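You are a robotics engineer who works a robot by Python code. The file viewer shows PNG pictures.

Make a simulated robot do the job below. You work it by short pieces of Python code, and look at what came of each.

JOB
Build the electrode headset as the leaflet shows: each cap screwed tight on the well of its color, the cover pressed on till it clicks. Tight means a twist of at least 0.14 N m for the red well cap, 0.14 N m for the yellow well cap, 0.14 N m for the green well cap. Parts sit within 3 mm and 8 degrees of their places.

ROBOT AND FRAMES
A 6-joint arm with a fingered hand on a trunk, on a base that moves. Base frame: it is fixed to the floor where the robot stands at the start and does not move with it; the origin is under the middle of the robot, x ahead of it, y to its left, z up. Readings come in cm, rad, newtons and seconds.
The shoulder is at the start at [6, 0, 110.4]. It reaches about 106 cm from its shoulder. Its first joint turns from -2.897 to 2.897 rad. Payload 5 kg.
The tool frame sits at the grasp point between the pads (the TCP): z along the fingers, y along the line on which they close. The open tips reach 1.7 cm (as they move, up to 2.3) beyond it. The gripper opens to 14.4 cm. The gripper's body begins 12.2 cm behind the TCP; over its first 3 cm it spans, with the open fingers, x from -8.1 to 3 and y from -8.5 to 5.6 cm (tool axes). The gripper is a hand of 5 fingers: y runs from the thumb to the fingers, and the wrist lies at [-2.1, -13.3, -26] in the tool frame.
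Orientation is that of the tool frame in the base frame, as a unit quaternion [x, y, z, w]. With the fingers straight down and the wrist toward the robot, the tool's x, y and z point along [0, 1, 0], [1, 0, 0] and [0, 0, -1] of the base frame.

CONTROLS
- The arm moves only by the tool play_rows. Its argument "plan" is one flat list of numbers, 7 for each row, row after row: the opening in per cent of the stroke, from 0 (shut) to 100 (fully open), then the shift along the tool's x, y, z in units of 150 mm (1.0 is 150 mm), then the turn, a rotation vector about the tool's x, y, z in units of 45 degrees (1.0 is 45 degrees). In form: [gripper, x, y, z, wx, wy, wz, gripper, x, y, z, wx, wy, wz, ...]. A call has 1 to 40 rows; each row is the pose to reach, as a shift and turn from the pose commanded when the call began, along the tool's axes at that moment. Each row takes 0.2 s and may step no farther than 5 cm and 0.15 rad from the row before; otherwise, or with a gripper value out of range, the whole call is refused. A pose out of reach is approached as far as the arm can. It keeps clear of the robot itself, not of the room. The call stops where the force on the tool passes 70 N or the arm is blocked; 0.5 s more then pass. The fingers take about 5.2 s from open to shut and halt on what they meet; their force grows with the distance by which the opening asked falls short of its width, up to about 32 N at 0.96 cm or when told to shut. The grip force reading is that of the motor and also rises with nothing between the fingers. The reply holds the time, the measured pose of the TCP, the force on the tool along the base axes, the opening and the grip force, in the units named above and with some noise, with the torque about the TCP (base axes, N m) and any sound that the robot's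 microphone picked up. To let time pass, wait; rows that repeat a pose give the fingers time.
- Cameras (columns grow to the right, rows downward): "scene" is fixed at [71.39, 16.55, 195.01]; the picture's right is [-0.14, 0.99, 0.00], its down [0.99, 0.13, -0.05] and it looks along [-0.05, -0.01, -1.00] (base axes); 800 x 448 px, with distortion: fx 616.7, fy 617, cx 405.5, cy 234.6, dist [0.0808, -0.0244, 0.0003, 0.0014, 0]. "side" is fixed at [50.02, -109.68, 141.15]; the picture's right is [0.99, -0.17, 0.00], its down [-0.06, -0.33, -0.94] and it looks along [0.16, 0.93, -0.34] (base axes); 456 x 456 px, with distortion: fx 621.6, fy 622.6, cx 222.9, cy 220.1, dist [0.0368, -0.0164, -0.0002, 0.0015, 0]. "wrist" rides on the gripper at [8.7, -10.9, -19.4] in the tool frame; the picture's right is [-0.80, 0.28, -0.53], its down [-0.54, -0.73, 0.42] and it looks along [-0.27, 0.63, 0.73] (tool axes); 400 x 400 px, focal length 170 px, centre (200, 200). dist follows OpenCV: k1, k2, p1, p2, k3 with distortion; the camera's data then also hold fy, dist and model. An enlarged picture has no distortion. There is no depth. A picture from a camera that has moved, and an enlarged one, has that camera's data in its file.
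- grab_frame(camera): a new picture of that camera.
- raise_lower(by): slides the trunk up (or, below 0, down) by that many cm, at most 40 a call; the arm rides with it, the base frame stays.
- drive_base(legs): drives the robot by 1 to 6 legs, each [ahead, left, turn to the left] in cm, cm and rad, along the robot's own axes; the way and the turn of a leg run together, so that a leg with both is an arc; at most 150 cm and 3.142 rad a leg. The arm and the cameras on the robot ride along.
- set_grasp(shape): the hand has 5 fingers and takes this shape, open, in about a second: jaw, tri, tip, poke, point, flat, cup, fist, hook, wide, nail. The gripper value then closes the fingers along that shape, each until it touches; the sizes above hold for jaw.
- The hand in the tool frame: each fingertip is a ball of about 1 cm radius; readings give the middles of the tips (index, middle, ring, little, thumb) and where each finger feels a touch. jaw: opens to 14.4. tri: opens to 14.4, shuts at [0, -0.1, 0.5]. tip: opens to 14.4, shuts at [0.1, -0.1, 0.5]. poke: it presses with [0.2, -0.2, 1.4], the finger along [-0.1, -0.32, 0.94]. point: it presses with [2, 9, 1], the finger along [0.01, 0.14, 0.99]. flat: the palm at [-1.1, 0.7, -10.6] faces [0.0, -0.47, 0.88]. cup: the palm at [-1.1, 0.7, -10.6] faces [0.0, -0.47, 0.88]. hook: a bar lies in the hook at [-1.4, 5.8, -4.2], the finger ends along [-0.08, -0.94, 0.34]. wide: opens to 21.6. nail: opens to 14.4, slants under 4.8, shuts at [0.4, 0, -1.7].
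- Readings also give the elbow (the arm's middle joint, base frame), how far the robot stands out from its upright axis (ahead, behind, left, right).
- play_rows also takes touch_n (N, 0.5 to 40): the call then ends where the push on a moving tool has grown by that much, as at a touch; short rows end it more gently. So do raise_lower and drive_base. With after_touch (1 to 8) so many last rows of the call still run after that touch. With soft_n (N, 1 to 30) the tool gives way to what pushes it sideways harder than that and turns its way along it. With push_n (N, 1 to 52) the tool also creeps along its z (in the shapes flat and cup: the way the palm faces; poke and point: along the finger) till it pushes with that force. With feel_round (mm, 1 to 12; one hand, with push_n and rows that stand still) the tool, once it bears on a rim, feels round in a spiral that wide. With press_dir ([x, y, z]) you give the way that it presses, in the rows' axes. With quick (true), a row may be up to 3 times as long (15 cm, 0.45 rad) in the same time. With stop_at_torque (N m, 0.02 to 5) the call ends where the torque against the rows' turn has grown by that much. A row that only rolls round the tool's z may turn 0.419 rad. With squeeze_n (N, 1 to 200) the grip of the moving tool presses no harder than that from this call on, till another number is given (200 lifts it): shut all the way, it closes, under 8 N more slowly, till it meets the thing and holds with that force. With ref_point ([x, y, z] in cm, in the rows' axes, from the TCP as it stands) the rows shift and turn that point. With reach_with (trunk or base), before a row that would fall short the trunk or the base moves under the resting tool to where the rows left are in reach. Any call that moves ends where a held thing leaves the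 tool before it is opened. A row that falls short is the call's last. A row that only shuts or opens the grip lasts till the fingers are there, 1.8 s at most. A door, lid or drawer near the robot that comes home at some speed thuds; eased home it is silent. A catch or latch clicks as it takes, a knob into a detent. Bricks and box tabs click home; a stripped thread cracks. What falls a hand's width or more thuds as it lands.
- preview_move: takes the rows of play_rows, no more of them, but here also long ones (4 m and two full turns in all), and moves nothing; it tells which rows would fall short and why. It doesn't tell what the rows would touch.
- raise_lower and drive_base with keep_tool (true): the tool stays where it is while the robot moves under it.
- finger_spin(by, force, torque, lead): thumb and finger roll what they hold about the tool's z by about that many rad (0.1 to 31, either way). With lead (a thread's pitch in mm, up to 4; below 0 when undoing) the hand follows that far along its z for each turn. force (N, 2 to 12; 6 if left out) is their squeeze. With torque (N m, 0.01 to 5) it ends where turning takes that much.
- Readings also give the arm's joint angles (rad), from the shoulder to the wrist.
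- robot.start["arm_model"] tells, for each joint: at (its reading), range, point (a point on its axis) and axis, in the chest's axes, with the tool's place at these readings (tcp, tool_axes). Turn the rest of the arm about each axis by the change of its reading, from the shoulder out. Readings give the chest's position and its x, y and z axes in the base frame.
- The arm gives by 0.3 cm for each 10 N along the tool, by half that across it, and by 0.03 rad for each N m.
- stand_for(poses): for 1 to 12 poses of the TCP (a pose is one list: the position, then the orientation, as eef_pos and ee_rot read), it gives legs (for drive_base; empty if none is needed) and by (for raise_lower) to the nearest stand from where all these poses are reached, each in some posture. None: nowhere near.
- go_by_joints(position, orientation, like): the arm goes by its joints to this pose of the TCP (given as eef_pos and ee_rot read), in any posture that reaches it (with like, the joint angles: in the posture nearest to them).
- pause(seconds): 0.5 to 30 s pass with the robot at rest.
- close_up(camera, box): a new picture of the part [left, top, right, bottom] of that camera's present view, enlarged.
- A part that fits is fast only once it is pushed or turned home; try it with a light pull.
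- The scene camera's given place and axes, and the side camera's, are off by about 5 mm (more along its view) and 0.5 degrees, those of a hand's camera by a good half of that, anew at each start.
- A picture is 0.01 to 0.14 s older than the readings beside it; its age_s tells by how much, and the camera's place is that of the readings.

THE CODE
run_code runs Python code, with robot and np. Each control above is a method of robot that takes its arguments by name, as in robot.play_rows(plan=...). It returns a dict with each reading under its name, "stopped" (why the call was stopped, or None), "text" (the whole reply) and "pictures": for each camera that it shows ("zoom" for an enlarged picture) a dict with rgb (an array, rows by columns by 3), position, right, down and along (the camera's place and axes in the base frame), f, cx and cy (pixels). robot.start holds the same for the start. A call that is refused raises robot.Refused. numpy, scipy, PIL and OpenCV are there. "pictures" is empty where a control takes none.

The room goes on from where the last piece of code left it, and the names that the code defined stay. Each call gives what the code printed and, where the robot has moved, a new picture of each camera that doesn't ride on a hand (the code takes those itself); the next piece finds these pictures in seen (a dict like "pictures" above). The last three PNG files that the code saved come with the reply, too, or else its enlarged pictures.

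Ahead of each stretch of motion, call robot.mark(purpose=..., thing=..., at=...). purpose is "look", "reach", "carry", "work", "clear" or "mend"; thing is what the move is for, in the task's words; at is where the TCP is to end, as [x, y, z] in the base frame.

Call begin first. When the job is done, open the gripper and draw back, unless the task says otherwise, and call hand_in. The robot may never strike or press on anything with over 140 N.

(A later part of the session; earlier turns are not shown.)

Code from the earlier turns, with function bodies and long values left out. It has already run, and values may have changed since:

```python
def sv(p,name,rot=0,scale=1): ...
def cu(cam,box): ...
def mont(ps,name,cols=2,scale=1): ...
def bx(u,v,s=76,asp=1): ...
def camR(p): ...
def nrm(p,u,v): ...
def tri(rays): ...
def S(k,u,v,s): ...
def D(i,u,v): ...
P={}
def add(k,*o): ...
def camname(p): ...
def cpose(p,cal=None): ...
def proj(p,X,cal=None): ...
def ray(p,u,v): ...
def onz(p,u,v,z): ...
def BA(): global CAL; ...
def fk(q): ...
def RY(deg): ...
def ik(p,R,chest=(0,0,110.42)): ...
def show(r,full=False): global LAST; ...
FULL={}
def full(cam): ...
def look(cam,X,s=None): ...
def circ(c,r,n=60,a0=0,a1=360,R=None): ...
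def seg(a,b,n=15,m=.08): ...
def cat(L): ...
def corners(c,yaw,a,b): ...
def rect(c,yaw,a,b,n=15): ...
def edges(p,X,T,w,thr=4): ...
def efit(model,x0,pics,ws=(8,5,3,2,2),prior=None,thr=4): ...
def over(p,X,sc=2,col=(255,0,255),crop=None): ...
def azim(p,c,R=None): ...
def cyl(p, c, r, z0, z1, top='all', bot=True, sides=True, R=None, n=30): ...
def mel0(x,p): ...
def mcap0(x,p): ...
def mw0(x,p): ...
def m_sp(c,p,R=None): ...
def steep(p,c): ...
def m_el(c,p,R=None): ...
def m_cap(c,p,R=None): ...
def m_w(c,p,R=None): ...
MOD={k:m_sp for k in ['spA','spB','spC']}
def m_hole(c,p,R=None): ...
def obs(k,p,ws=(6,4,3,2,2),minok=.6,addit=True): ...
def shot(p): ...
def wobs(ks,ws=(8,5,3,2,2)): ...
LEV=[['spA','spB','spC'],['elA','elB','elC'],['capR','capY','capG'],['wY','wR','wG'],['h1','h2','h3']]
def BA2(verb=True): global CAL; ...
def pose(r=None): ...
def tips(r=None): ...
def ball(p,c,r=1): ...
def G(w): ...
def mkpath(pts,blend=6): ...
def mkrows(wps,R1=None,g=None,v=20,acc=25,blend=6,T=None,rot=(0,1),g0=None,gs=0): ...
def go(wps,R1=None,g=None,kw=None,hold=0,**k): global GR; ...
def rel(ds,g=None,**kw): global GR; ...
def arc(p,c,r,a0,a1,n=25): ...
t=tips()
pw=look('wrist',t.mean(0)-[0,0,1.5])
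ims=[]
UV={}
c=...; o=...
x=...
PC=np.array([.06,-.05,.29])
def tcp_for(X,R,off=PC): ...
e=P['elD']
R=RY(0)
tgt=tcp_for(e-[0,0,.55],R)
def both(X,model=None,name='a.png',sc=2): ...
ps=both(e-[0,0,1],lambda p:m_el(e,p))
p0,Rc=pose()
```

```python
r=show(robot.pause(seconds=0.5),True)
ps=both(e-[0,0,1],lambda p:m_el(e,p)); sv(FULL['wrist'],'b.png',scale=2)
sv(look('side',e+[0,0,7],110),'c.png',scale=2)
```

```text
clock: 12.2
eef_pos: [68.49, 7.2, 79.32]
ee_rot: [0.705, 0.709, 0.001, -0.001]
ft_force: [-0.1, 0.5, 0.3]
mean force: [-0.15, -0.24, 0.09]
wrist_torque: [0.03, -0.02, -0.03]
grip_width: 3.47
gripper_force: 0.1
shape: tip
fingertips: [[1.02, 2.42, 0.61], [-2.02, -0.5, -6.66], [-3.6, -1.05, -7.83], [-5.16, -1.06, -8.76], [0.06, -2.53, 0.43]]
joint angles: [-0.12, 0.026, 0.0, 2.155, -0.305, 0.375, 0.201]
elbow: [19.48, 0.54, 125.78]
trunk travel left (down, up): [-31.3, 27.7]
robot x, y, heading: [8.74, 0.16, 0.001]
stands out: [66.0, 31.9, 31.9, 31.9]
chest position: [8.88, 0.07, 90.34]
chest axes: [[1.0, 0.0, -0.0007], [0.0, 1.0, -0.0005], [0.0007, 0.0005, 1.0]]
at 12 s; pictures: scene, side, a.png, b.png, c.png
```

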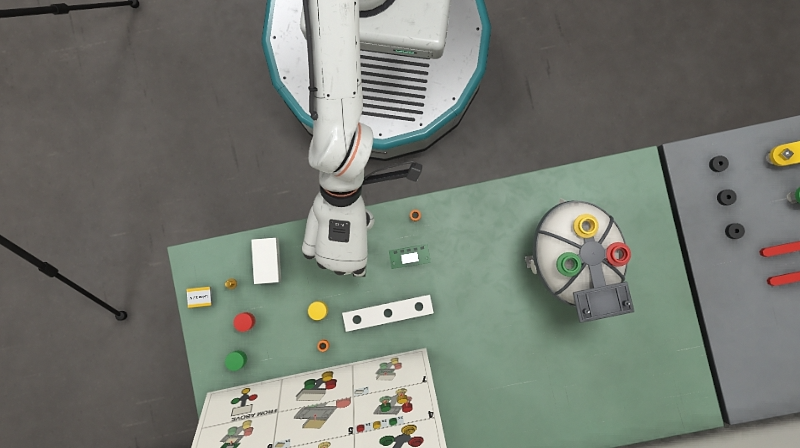

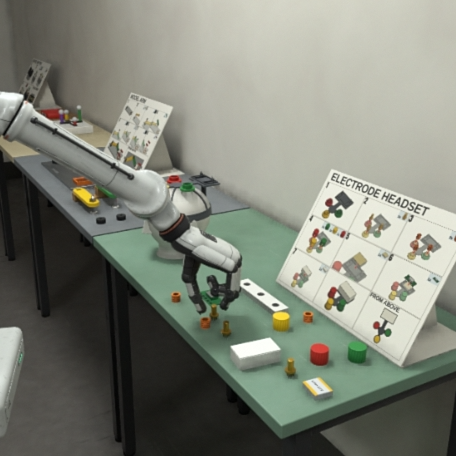

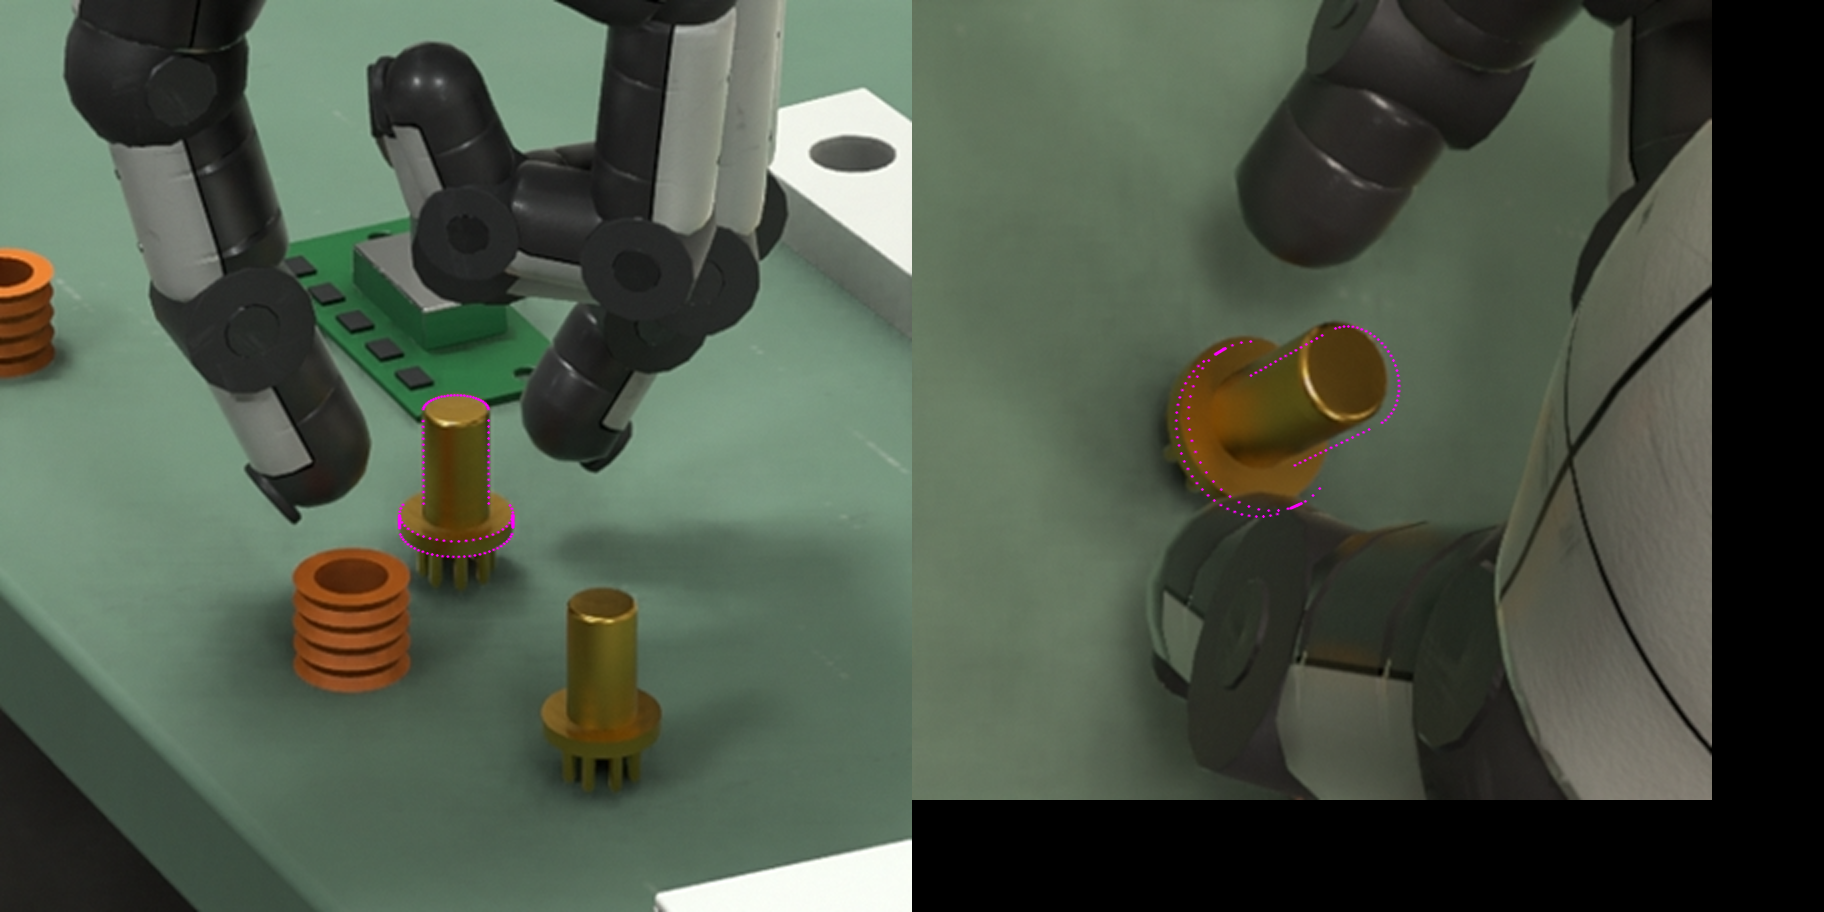

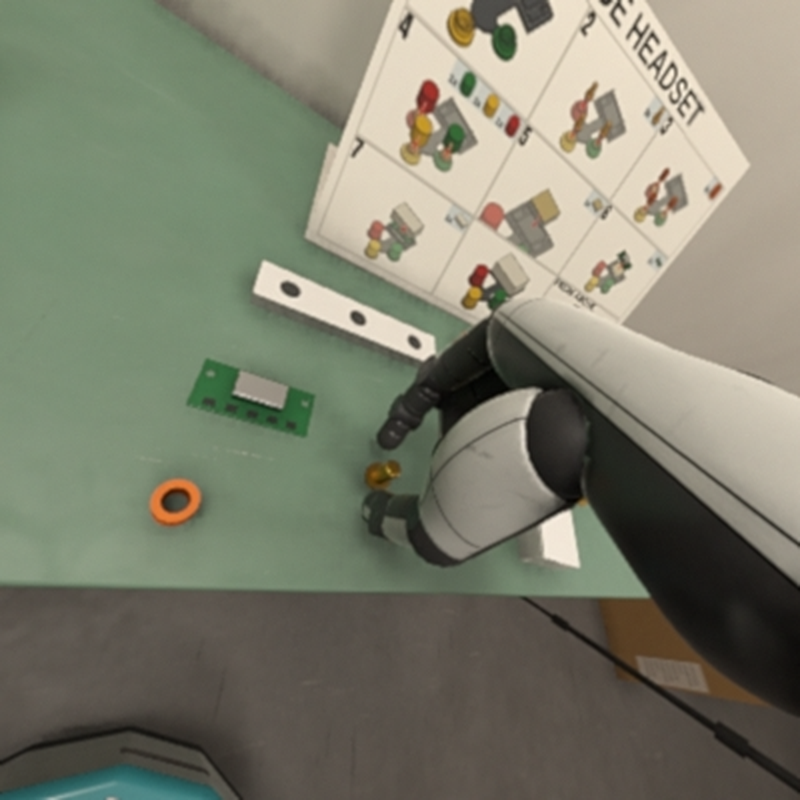

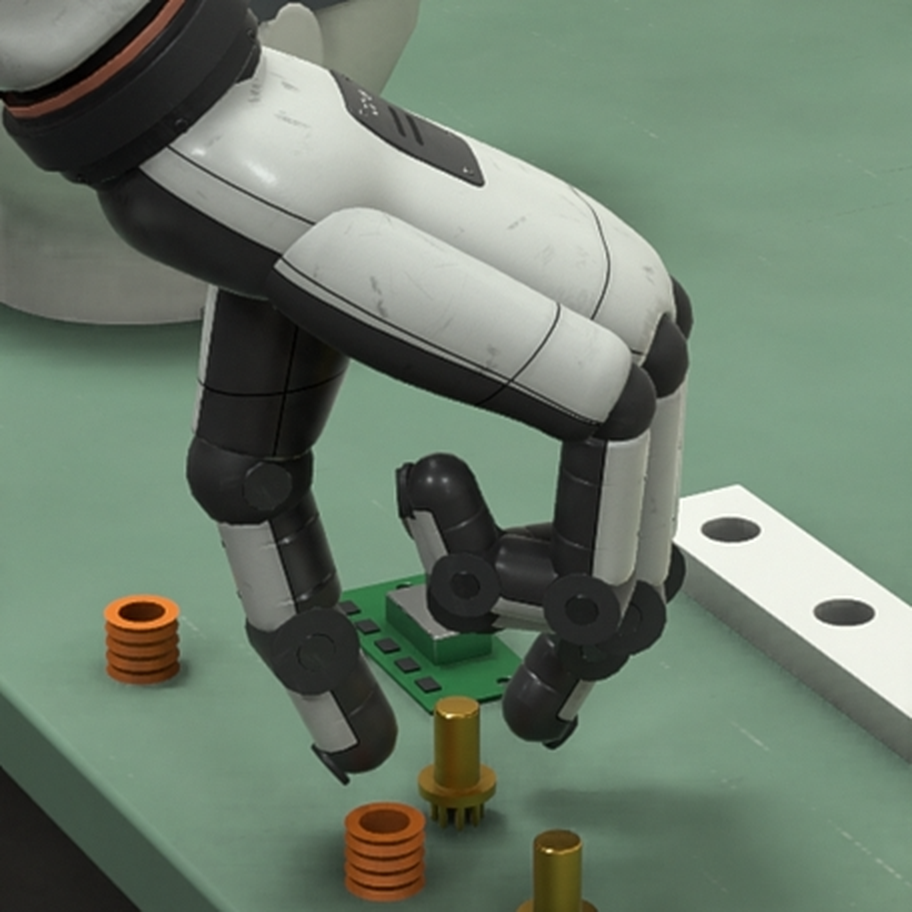

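```python
def wxy(k,model=None,z=None,ws=(10,6,3,2,2)):
    model=model or MOD[k]; z=P[k][2] if z is None else z; p=look('wrist',P[k]-[0,0,.8])
    x,e,o=efit(lambda x,p:model(np.r_[x,z],p),P[k][:2],[p],ws=ws); c=np.r_[x,z]; p0,Rc=pose()
    print(k,'wrist',c,'d',c-P[k],'tool',(c-p0)@Rc,round(e,2),round(o,2)); return c,p
c,_=wxy('elD')
d=np.array([.22,.1,0])
rel([d*.5,d,d],G(2.1),squeeze_n=7); print(LAST['fingertips'])
c,_=wxy('elD'); ps=both(e-[0,0,1],lambda p:m_el(c,p))
```

```text
elD wrist [68.633  7.558 79.582] d [0.002 0.128 0.   ] tool [ 0.358  0.145 -0.261] 0.33 0.83
t 13.3 pos [68.87, 7.12, 79.3] rot [0.705, 0.709, 0.001, -0.001] F [-0.3, 0.4, -0.2] T [-0.01, -0.01, 0.01] w 3.49 gf 0.2 stop None ["joints allow a turn about the tool's z of: [0.0, 0.0]"]
[[0.97, 2.73, 0.58], [-2.1, -0.62, -6.76], [-3.65, -0.98, -7.98], [-5.16, -1.06, -8.76], [0.0, -2.17, 0.39]]
elD wrist [68.69   7.611 79.582] d [0.059 0.181 0.   ] tool [ 0.493 -0.177 -0.28 ] 0.26 0.69
at 14 s; pictures: scene, side, a.png
```

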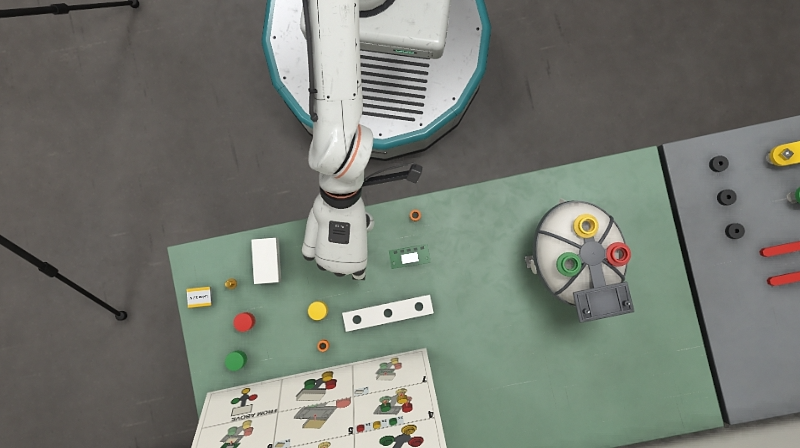

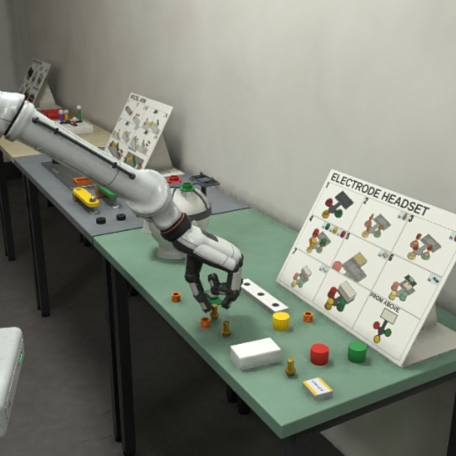

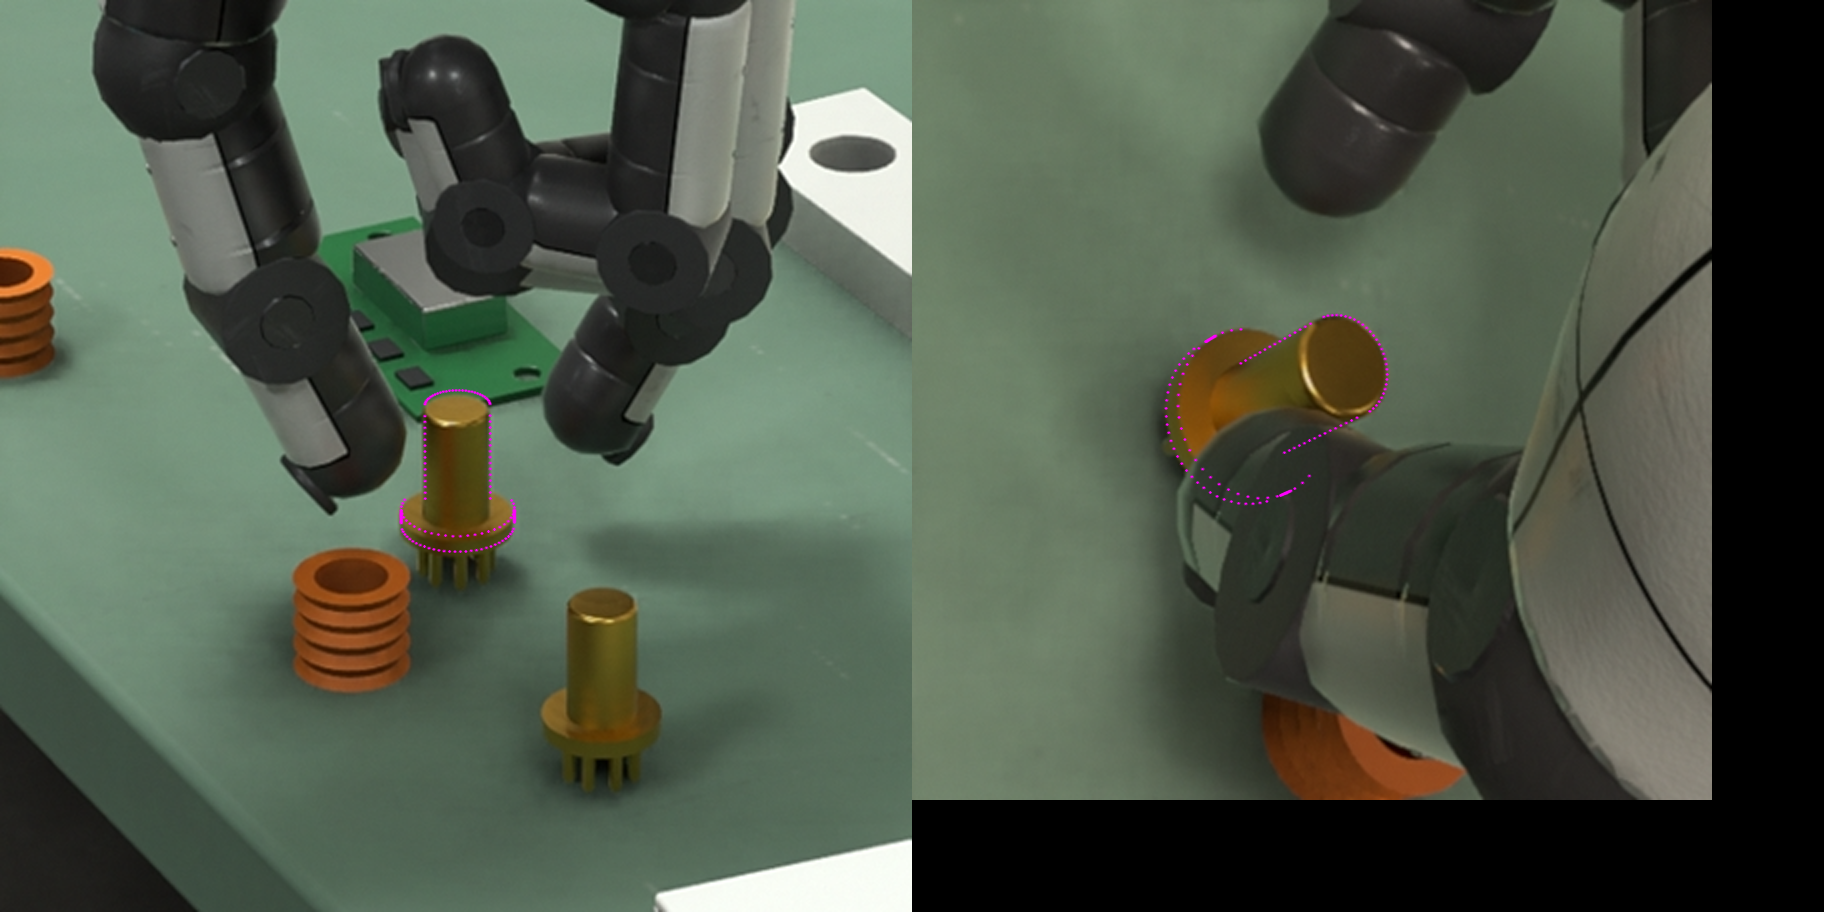

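```python
print(LAST['text'])
p0,Rc=pose()
a=look('scene',p0+Rc@[0,4,-5]); b=look('wrist',p0+Rc@[0,3,-5],90); c_=look('side',p0+Rc@[0,3,-4],60)
sv(a,'a.png',scale=1.5); mont([b,c_],'b.png',scale=2)
```

```text
clock: 13.3
eef_pos: [68.87, 7.12, 79.3]
ee_rot: [0.705, 0.709, 0.001, -0.001]
ft_force: [-0.3, 0.4, -0.2]
wrist_torque: [-0.01, -0.01, 0.01]
grip_width: 3.49
gripper_force: 0.2
shape: tip
fingertips: [[0.97, 2.73, 0.58], [-2.1, -0.62, -6.76], [-3.65, -0.98, -7.98], [-5.16, -1.06, -8.76], [0.0, -2.17, 0.39]]
joint angles: [-0.122, 0.031, 0.0, 2.147, -0.305, 0.379, 0.197]
elbow: [19.87, 0.4, 125.58]
joints allow a turn about the tool's z of: [0.0, 0.0]
trunk travel left (down, up): [-31.3, 27.7]
robot x, y, heading: [8.74, 0.16, 0.001]
stands out: [66.5, 31.9, 31.9, 31.9]
chest position: [8.88, 0.07, 90.34]
chest axes: [[1.0, 0.0, -0.0008], [0.0, 1.0, -0.0005], [0.0008, 0.0005, 1.0]]
at 16 s; pictures: a.png, b.png
```

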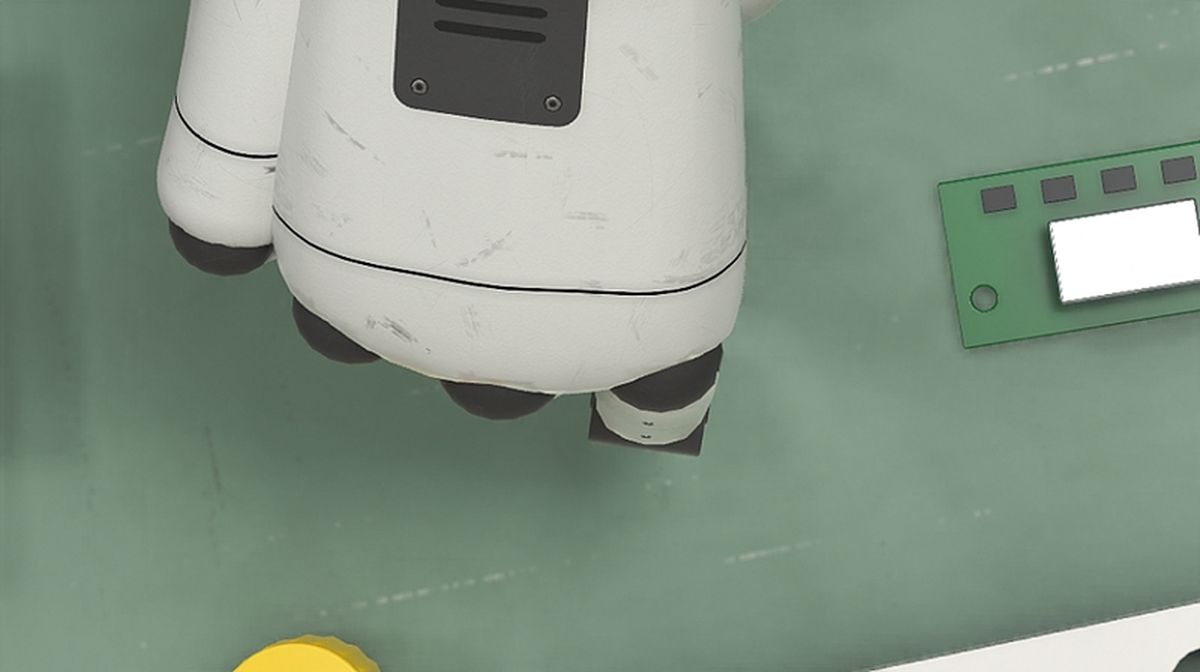

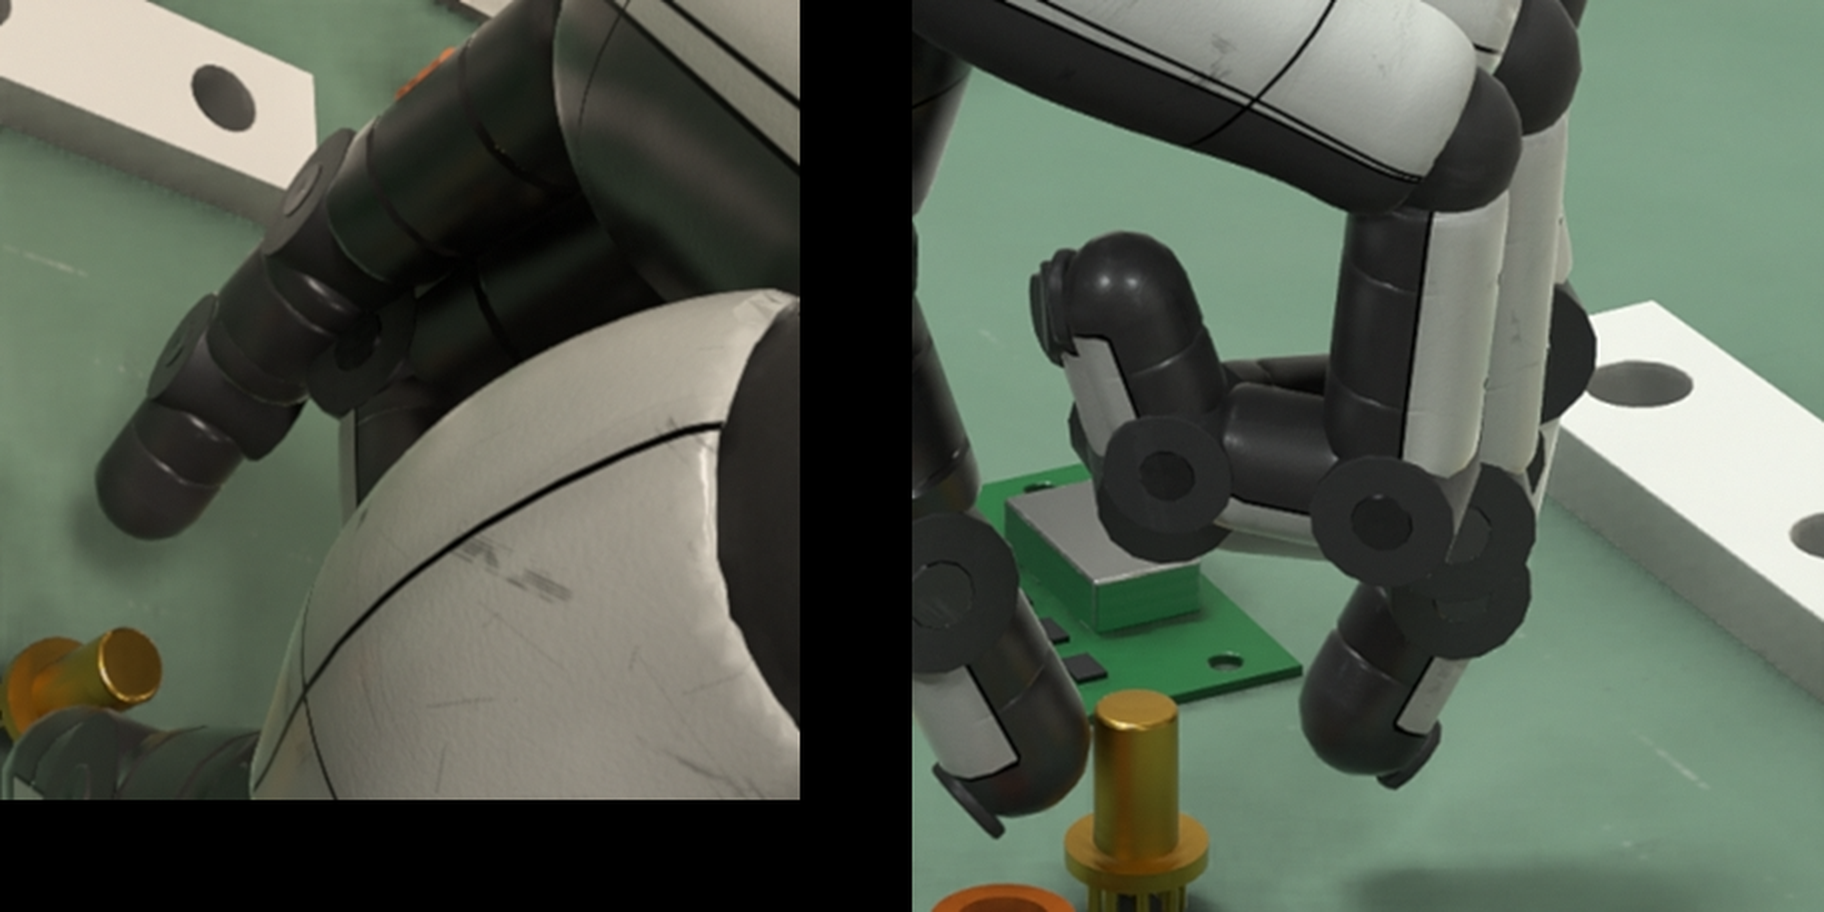

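```python
robot.mark(purpose='mend',thing='electrode',at=LAST['eef_pos'])
rel([[0,0,0]],G(5.5),squeeze_n=200); print(LAST['fingertips'])
c,_=wxy('elD'); ps=both(e-[0,0,1],lambda p:m_el(c,p))
```

```text
t 17.6 pos [68.86, 7.12, 79.3] rot [0.705, 0.709, 0.001, -0.001] F [0.6, -0.4, 0.3] T [0.0, 0.0, -0.02] w 5.87 gf 0.0 stop None ['mean force: [0.03, 0.08, -0.06]', "joints allow a turn about the tool's z of: [0.0, 0.0]"]
[[0.37, 3.91, 0.52], [-2.07, -0.79, -7.01], [-3.86, -1.09, -7.78], [-5.17, -1.1, -8.79], [-0.01, -3.94, 0.34]]
elD wrist [68.702  7.606 79.582] d [0.071 0.176 0.   ] tool [ 0.488 -0.155 -0.28 ] 0.26 0.98
at 18 s; pictures: scene, side, a.png
```

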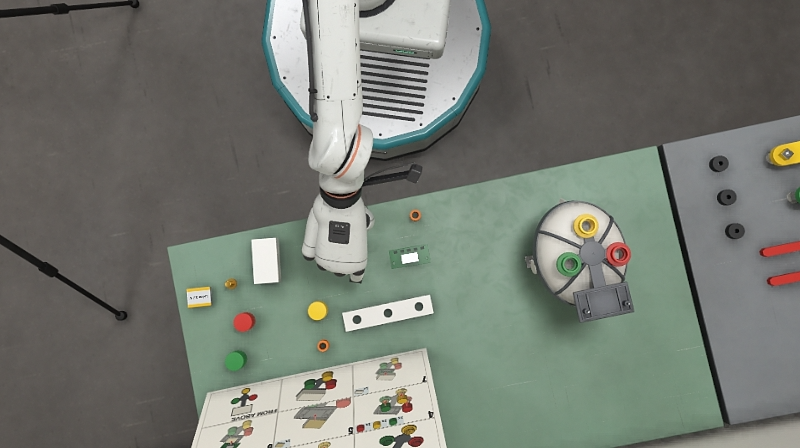

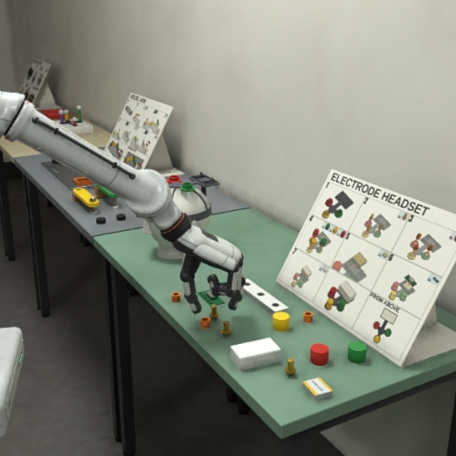

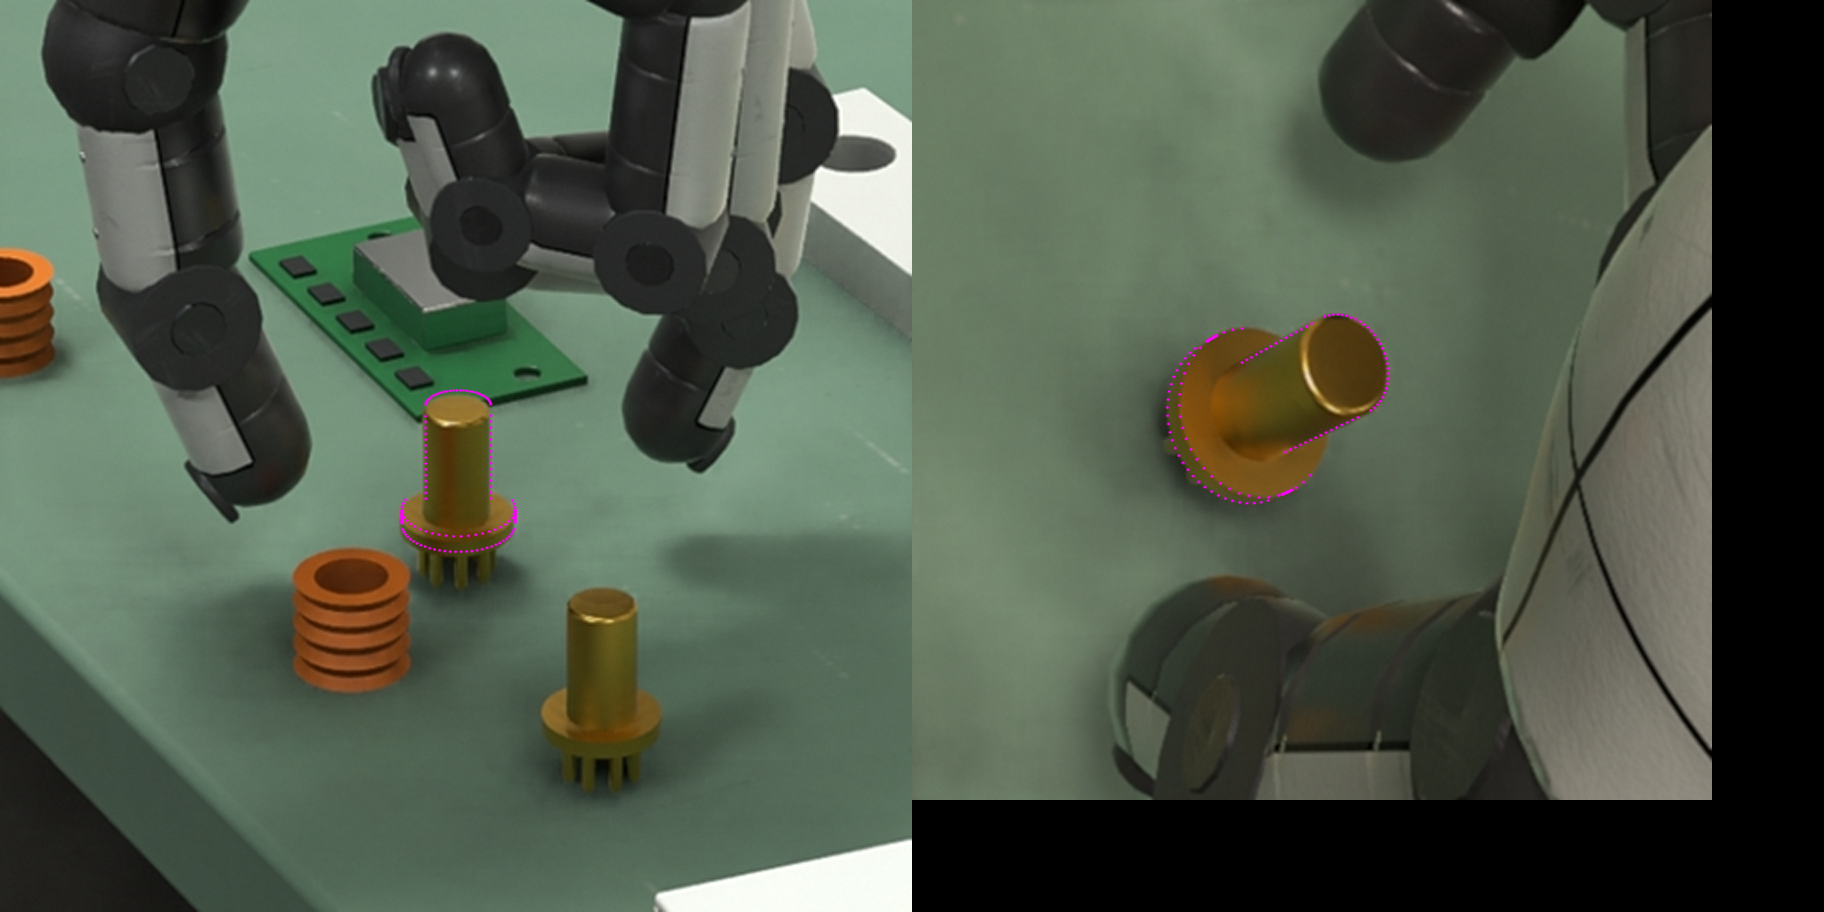

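```python
robot.mark(purpose='reach',thing='electrode',at=[68.75,7.5,79.3])
d=np.array([-.1,.4,0])
rel([d*.3,d*.6,d*.85,d,d,d,d,d],G(2.0)); print(LAST['fingertips'])
c,_=wxy('elD'); ps=both(e-[0,0,1],lambda p:m_el(c,p))
```

```text
t 19.7 pos [68.63, 7.81, 79.4] rot [0.705, 0.709, 0.001, -0.001] F [0.8, 0.2, 0.9] T [-0.02, -0.01, -0.01] w 3.37 gf 10.4 stop None ['mean force: [-0.18, -0.05, -0.16]', "joints allow a turn about the tool's z of: [0.0, 0.0]"]
[[0.5, 3.31, 0.71], [-2.07, -0.89, -7.15], [-3.74, -0.99, -7.77], [-5.29, -1.09, -8.75], [-0.02, -2.18, 0.43]]
elD wrist [68.65   7.439 79.582] d [0.018 0.01  0.   ] tool [-0.37   0.018 -0.183] 0.31 0.67
at 20 s; pictures: scene, side, a.png
```

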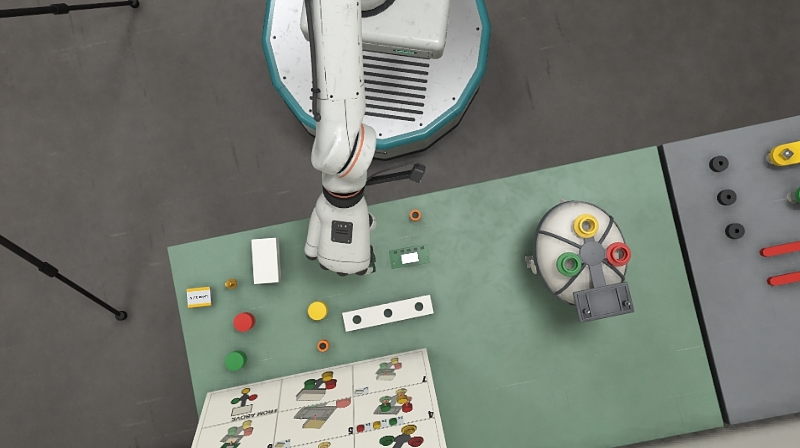

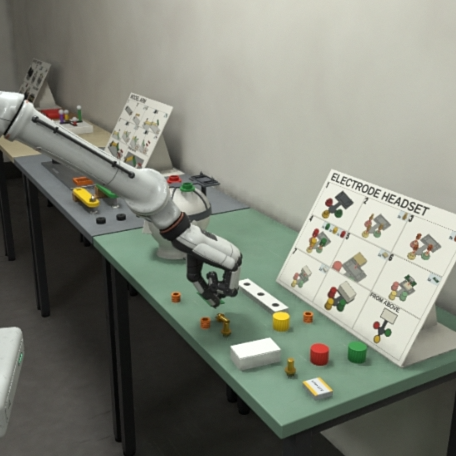

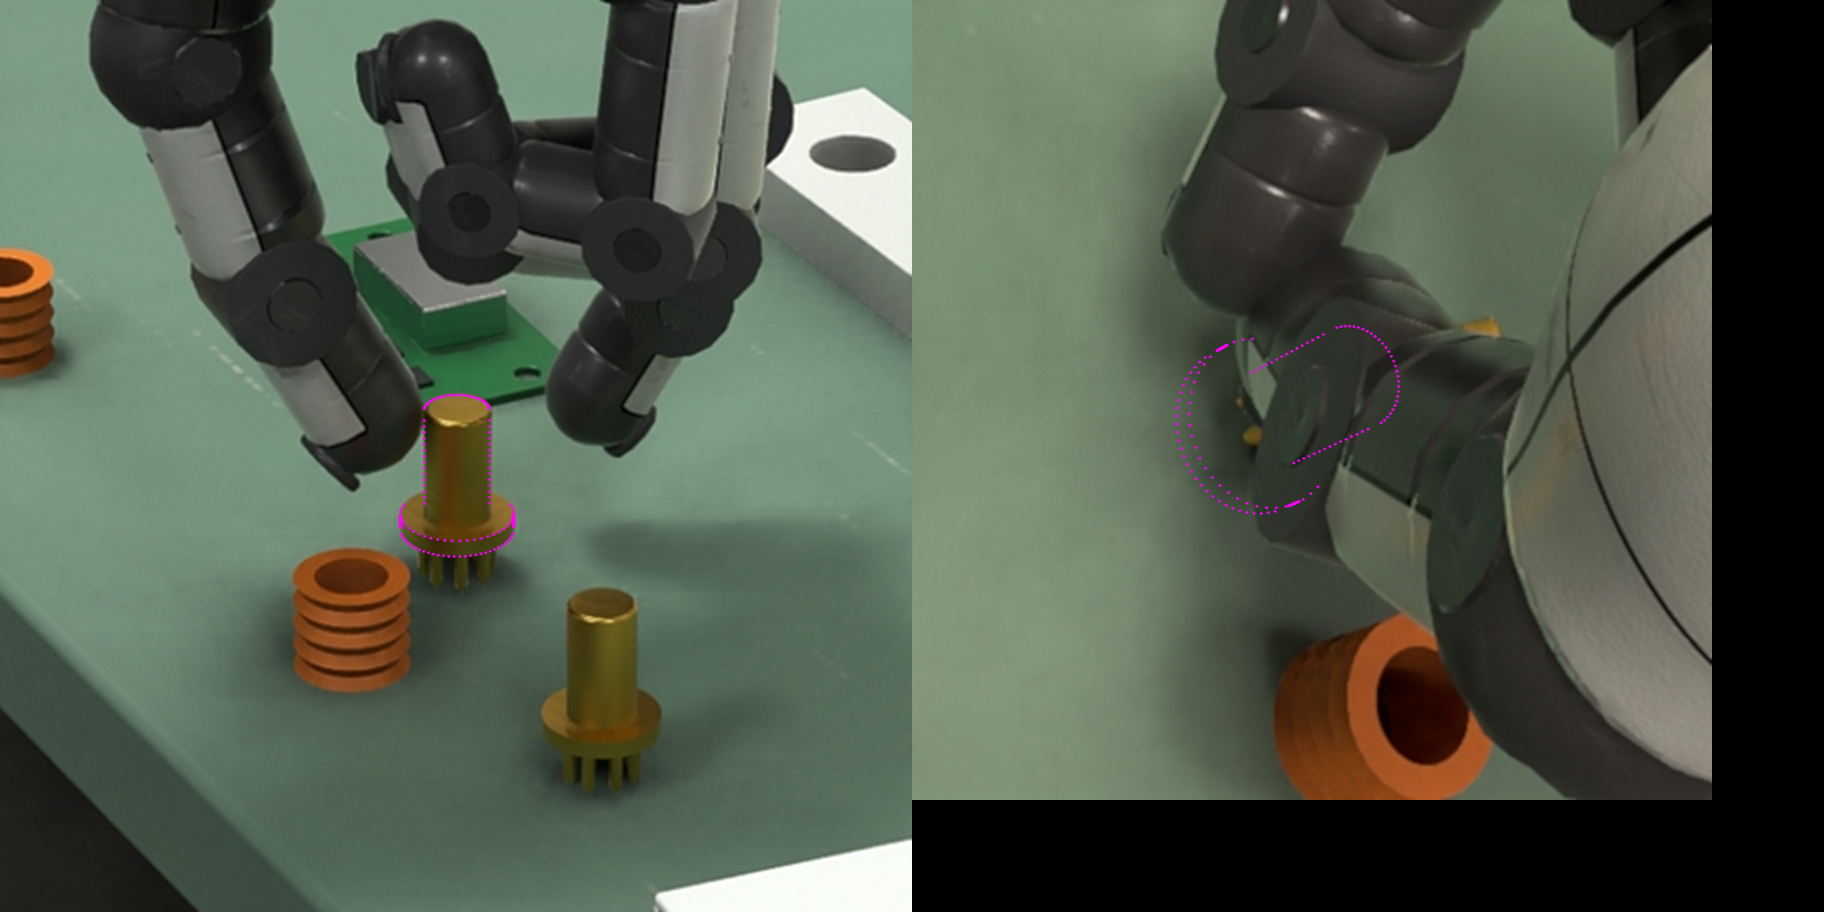

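```python
show(robot.pause(seconds=1.0),True)
sv(look('side',[68,4,78]),'a.png',scale=2); sv(look('scene',[68,0,78]),'b.png',scale=1.5); sv(look('wrist',pose()[0],100),'c.png',scale=2)
```

```text
clock: 23.4
eef_pos: [68.63, 7.82, 79.39]
ee_rot: [0.705, 0.709, 0.001, -0.001]
ft_force: [-0.7, 0.3, 0.3]
mean force: [-0.04, -0.1, 0.08]
wrist_torque: [0.03, 0.04, 0.0]
grip_width: 3.2
gripper_force: 15.1
shape: tip
fingertips: [[0.93, 2.98, 0.81], [-2.08, -0.68, -6.95], [-3.74, -1.08, -7.85], [-5.23, -1.05, -8.75], [-0.02, -2.18, 0.37]]
joint angles: [-0.133, 0.028, 0.0, 2.149, -0.325, 0.382, 0.222]
elbow: [19.96, 0.59, 125.59]
trunk travel left (down, up): [-31.3, 27.7]
robot x, y, heading: [8.74, 0.16, 0.001]
stands out: [66.2, 31.9, 31.9, 31.9]
chest position: [8.88, 0.07, 90.34]
chest axes: [[1.0, 0.0, -0.0007], [0.0, 1.0, -0.0006], [0.0007, 0.0006, 1.0]]
at 25 s; pictures: scene, side, a.png, b.png, c.png
```

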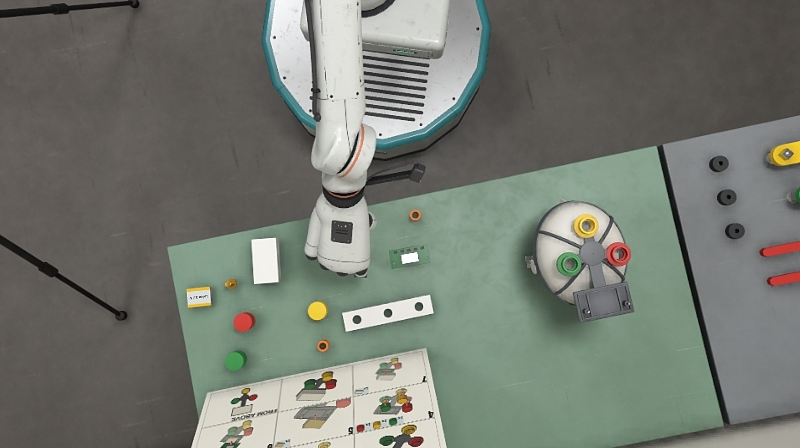

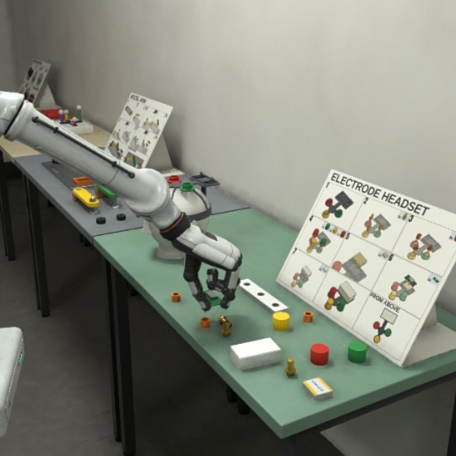

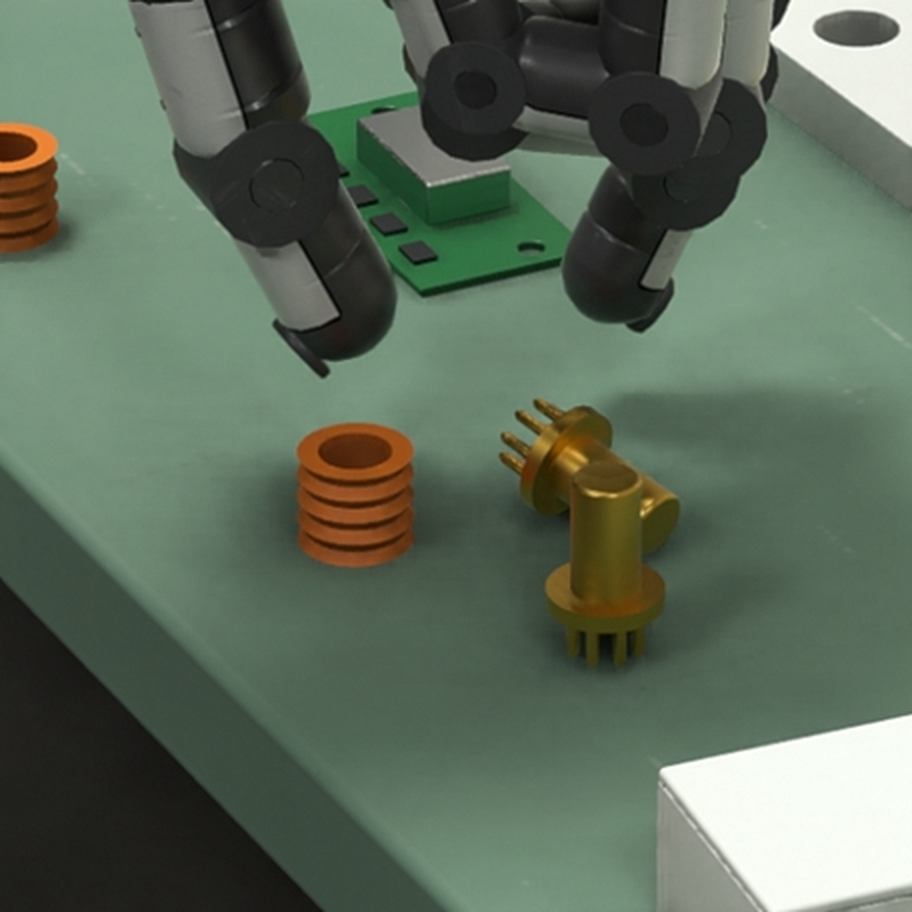

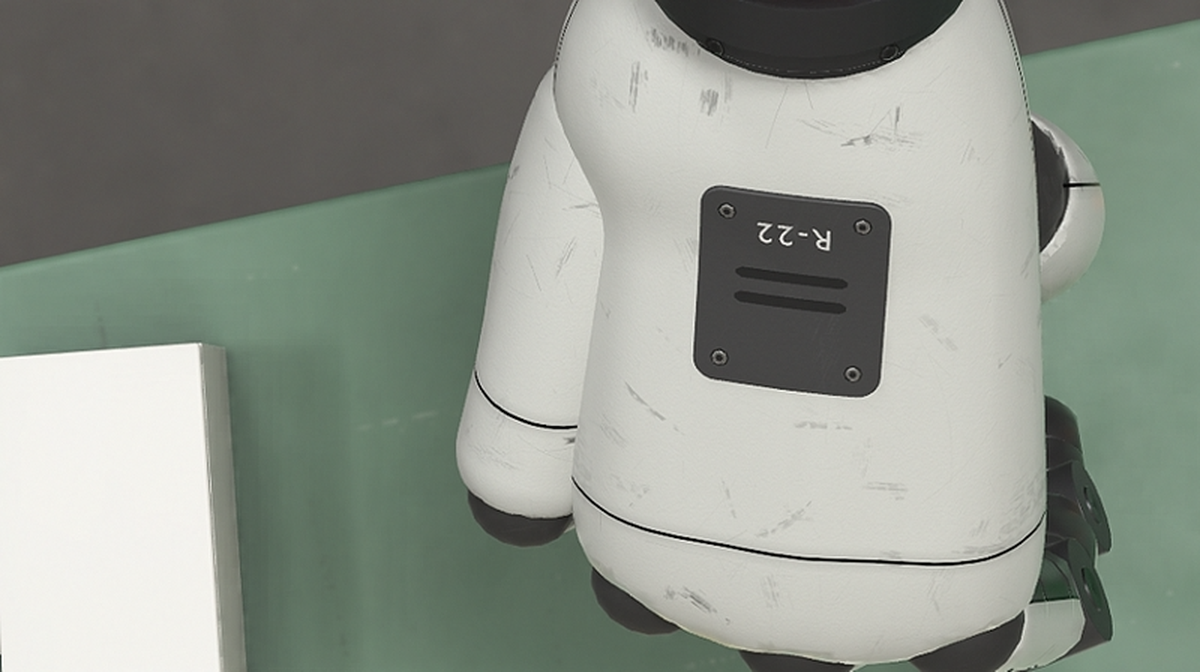

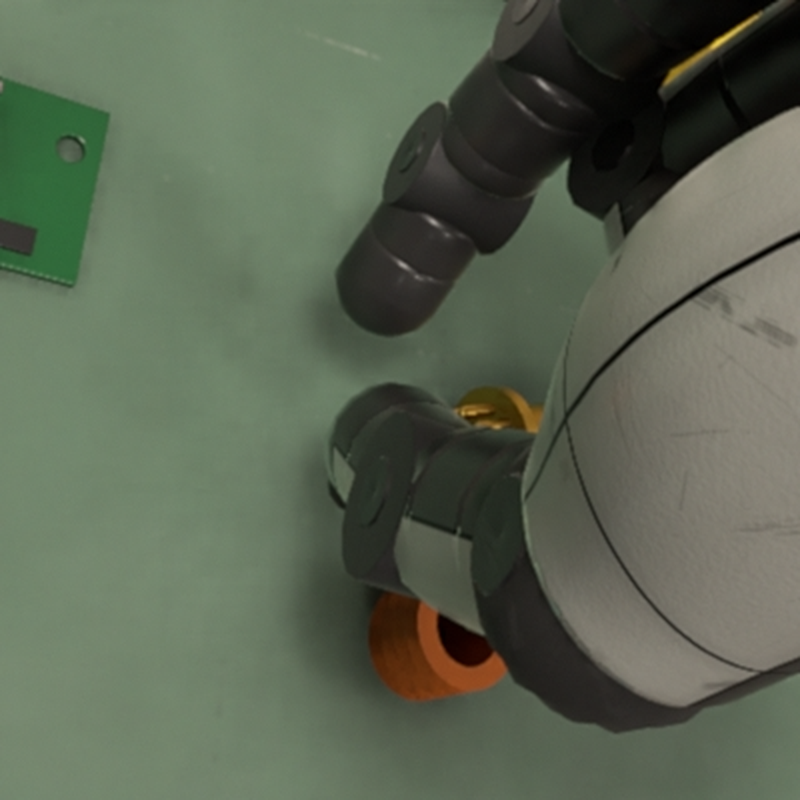

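```python
p0,Rc=pose(); tgt=np.array([69.9,0.1,85.5])
robot.mark(purpose='mend',thing='electrode',at=tgt.tolist())
go([p0+[0,0,5],tgt],RY(0),G(7),v=10,acc=15,blend=3); print(LAST['fingertips'])
show(robot.set_grasp(shape='tri')); print(LAST['fingertips'])
sv(look('side',pose()[0]+[0,0,1],130),'a.png',scale=2)
```

```text
t 27.1 pos [69.98, -0.09, 85.54] rot [0.708, 0.706, 0.0, 0.0] F [-0.8, -0.5, -0.3] T [-0.01, 0.04, -0.01] w 7.83 gf 0.1 stop None ["joints allow a turn about the tool's z of: [0.0, 0.0]"]
[[0.48, 4.89, 0.71], [-2.09, -0.56, -6.75], [-3.74, -1.08, -7.85], [-5.2, -1.2, -8.8], [0.03, -4.71, 0.48]]
t 28.1 pos [69.98, -0.08, 85.52] rot [0.708, 0.706, -0.001, 0.001] F [0.8, -0.5, -0.1] T [0.02, -0.03, 0.01] w 13.51 gf 0.0 stop None []
[[1.17, 7.89, 0.51], [-1.9, 7.32, 0.61], [-3.88, -1.05, -7.75], [-5.2, -1.2, -8.8], [-0.04, -8.16, 0.27]]
at 28 s; pictures: scene, side, a.png
```

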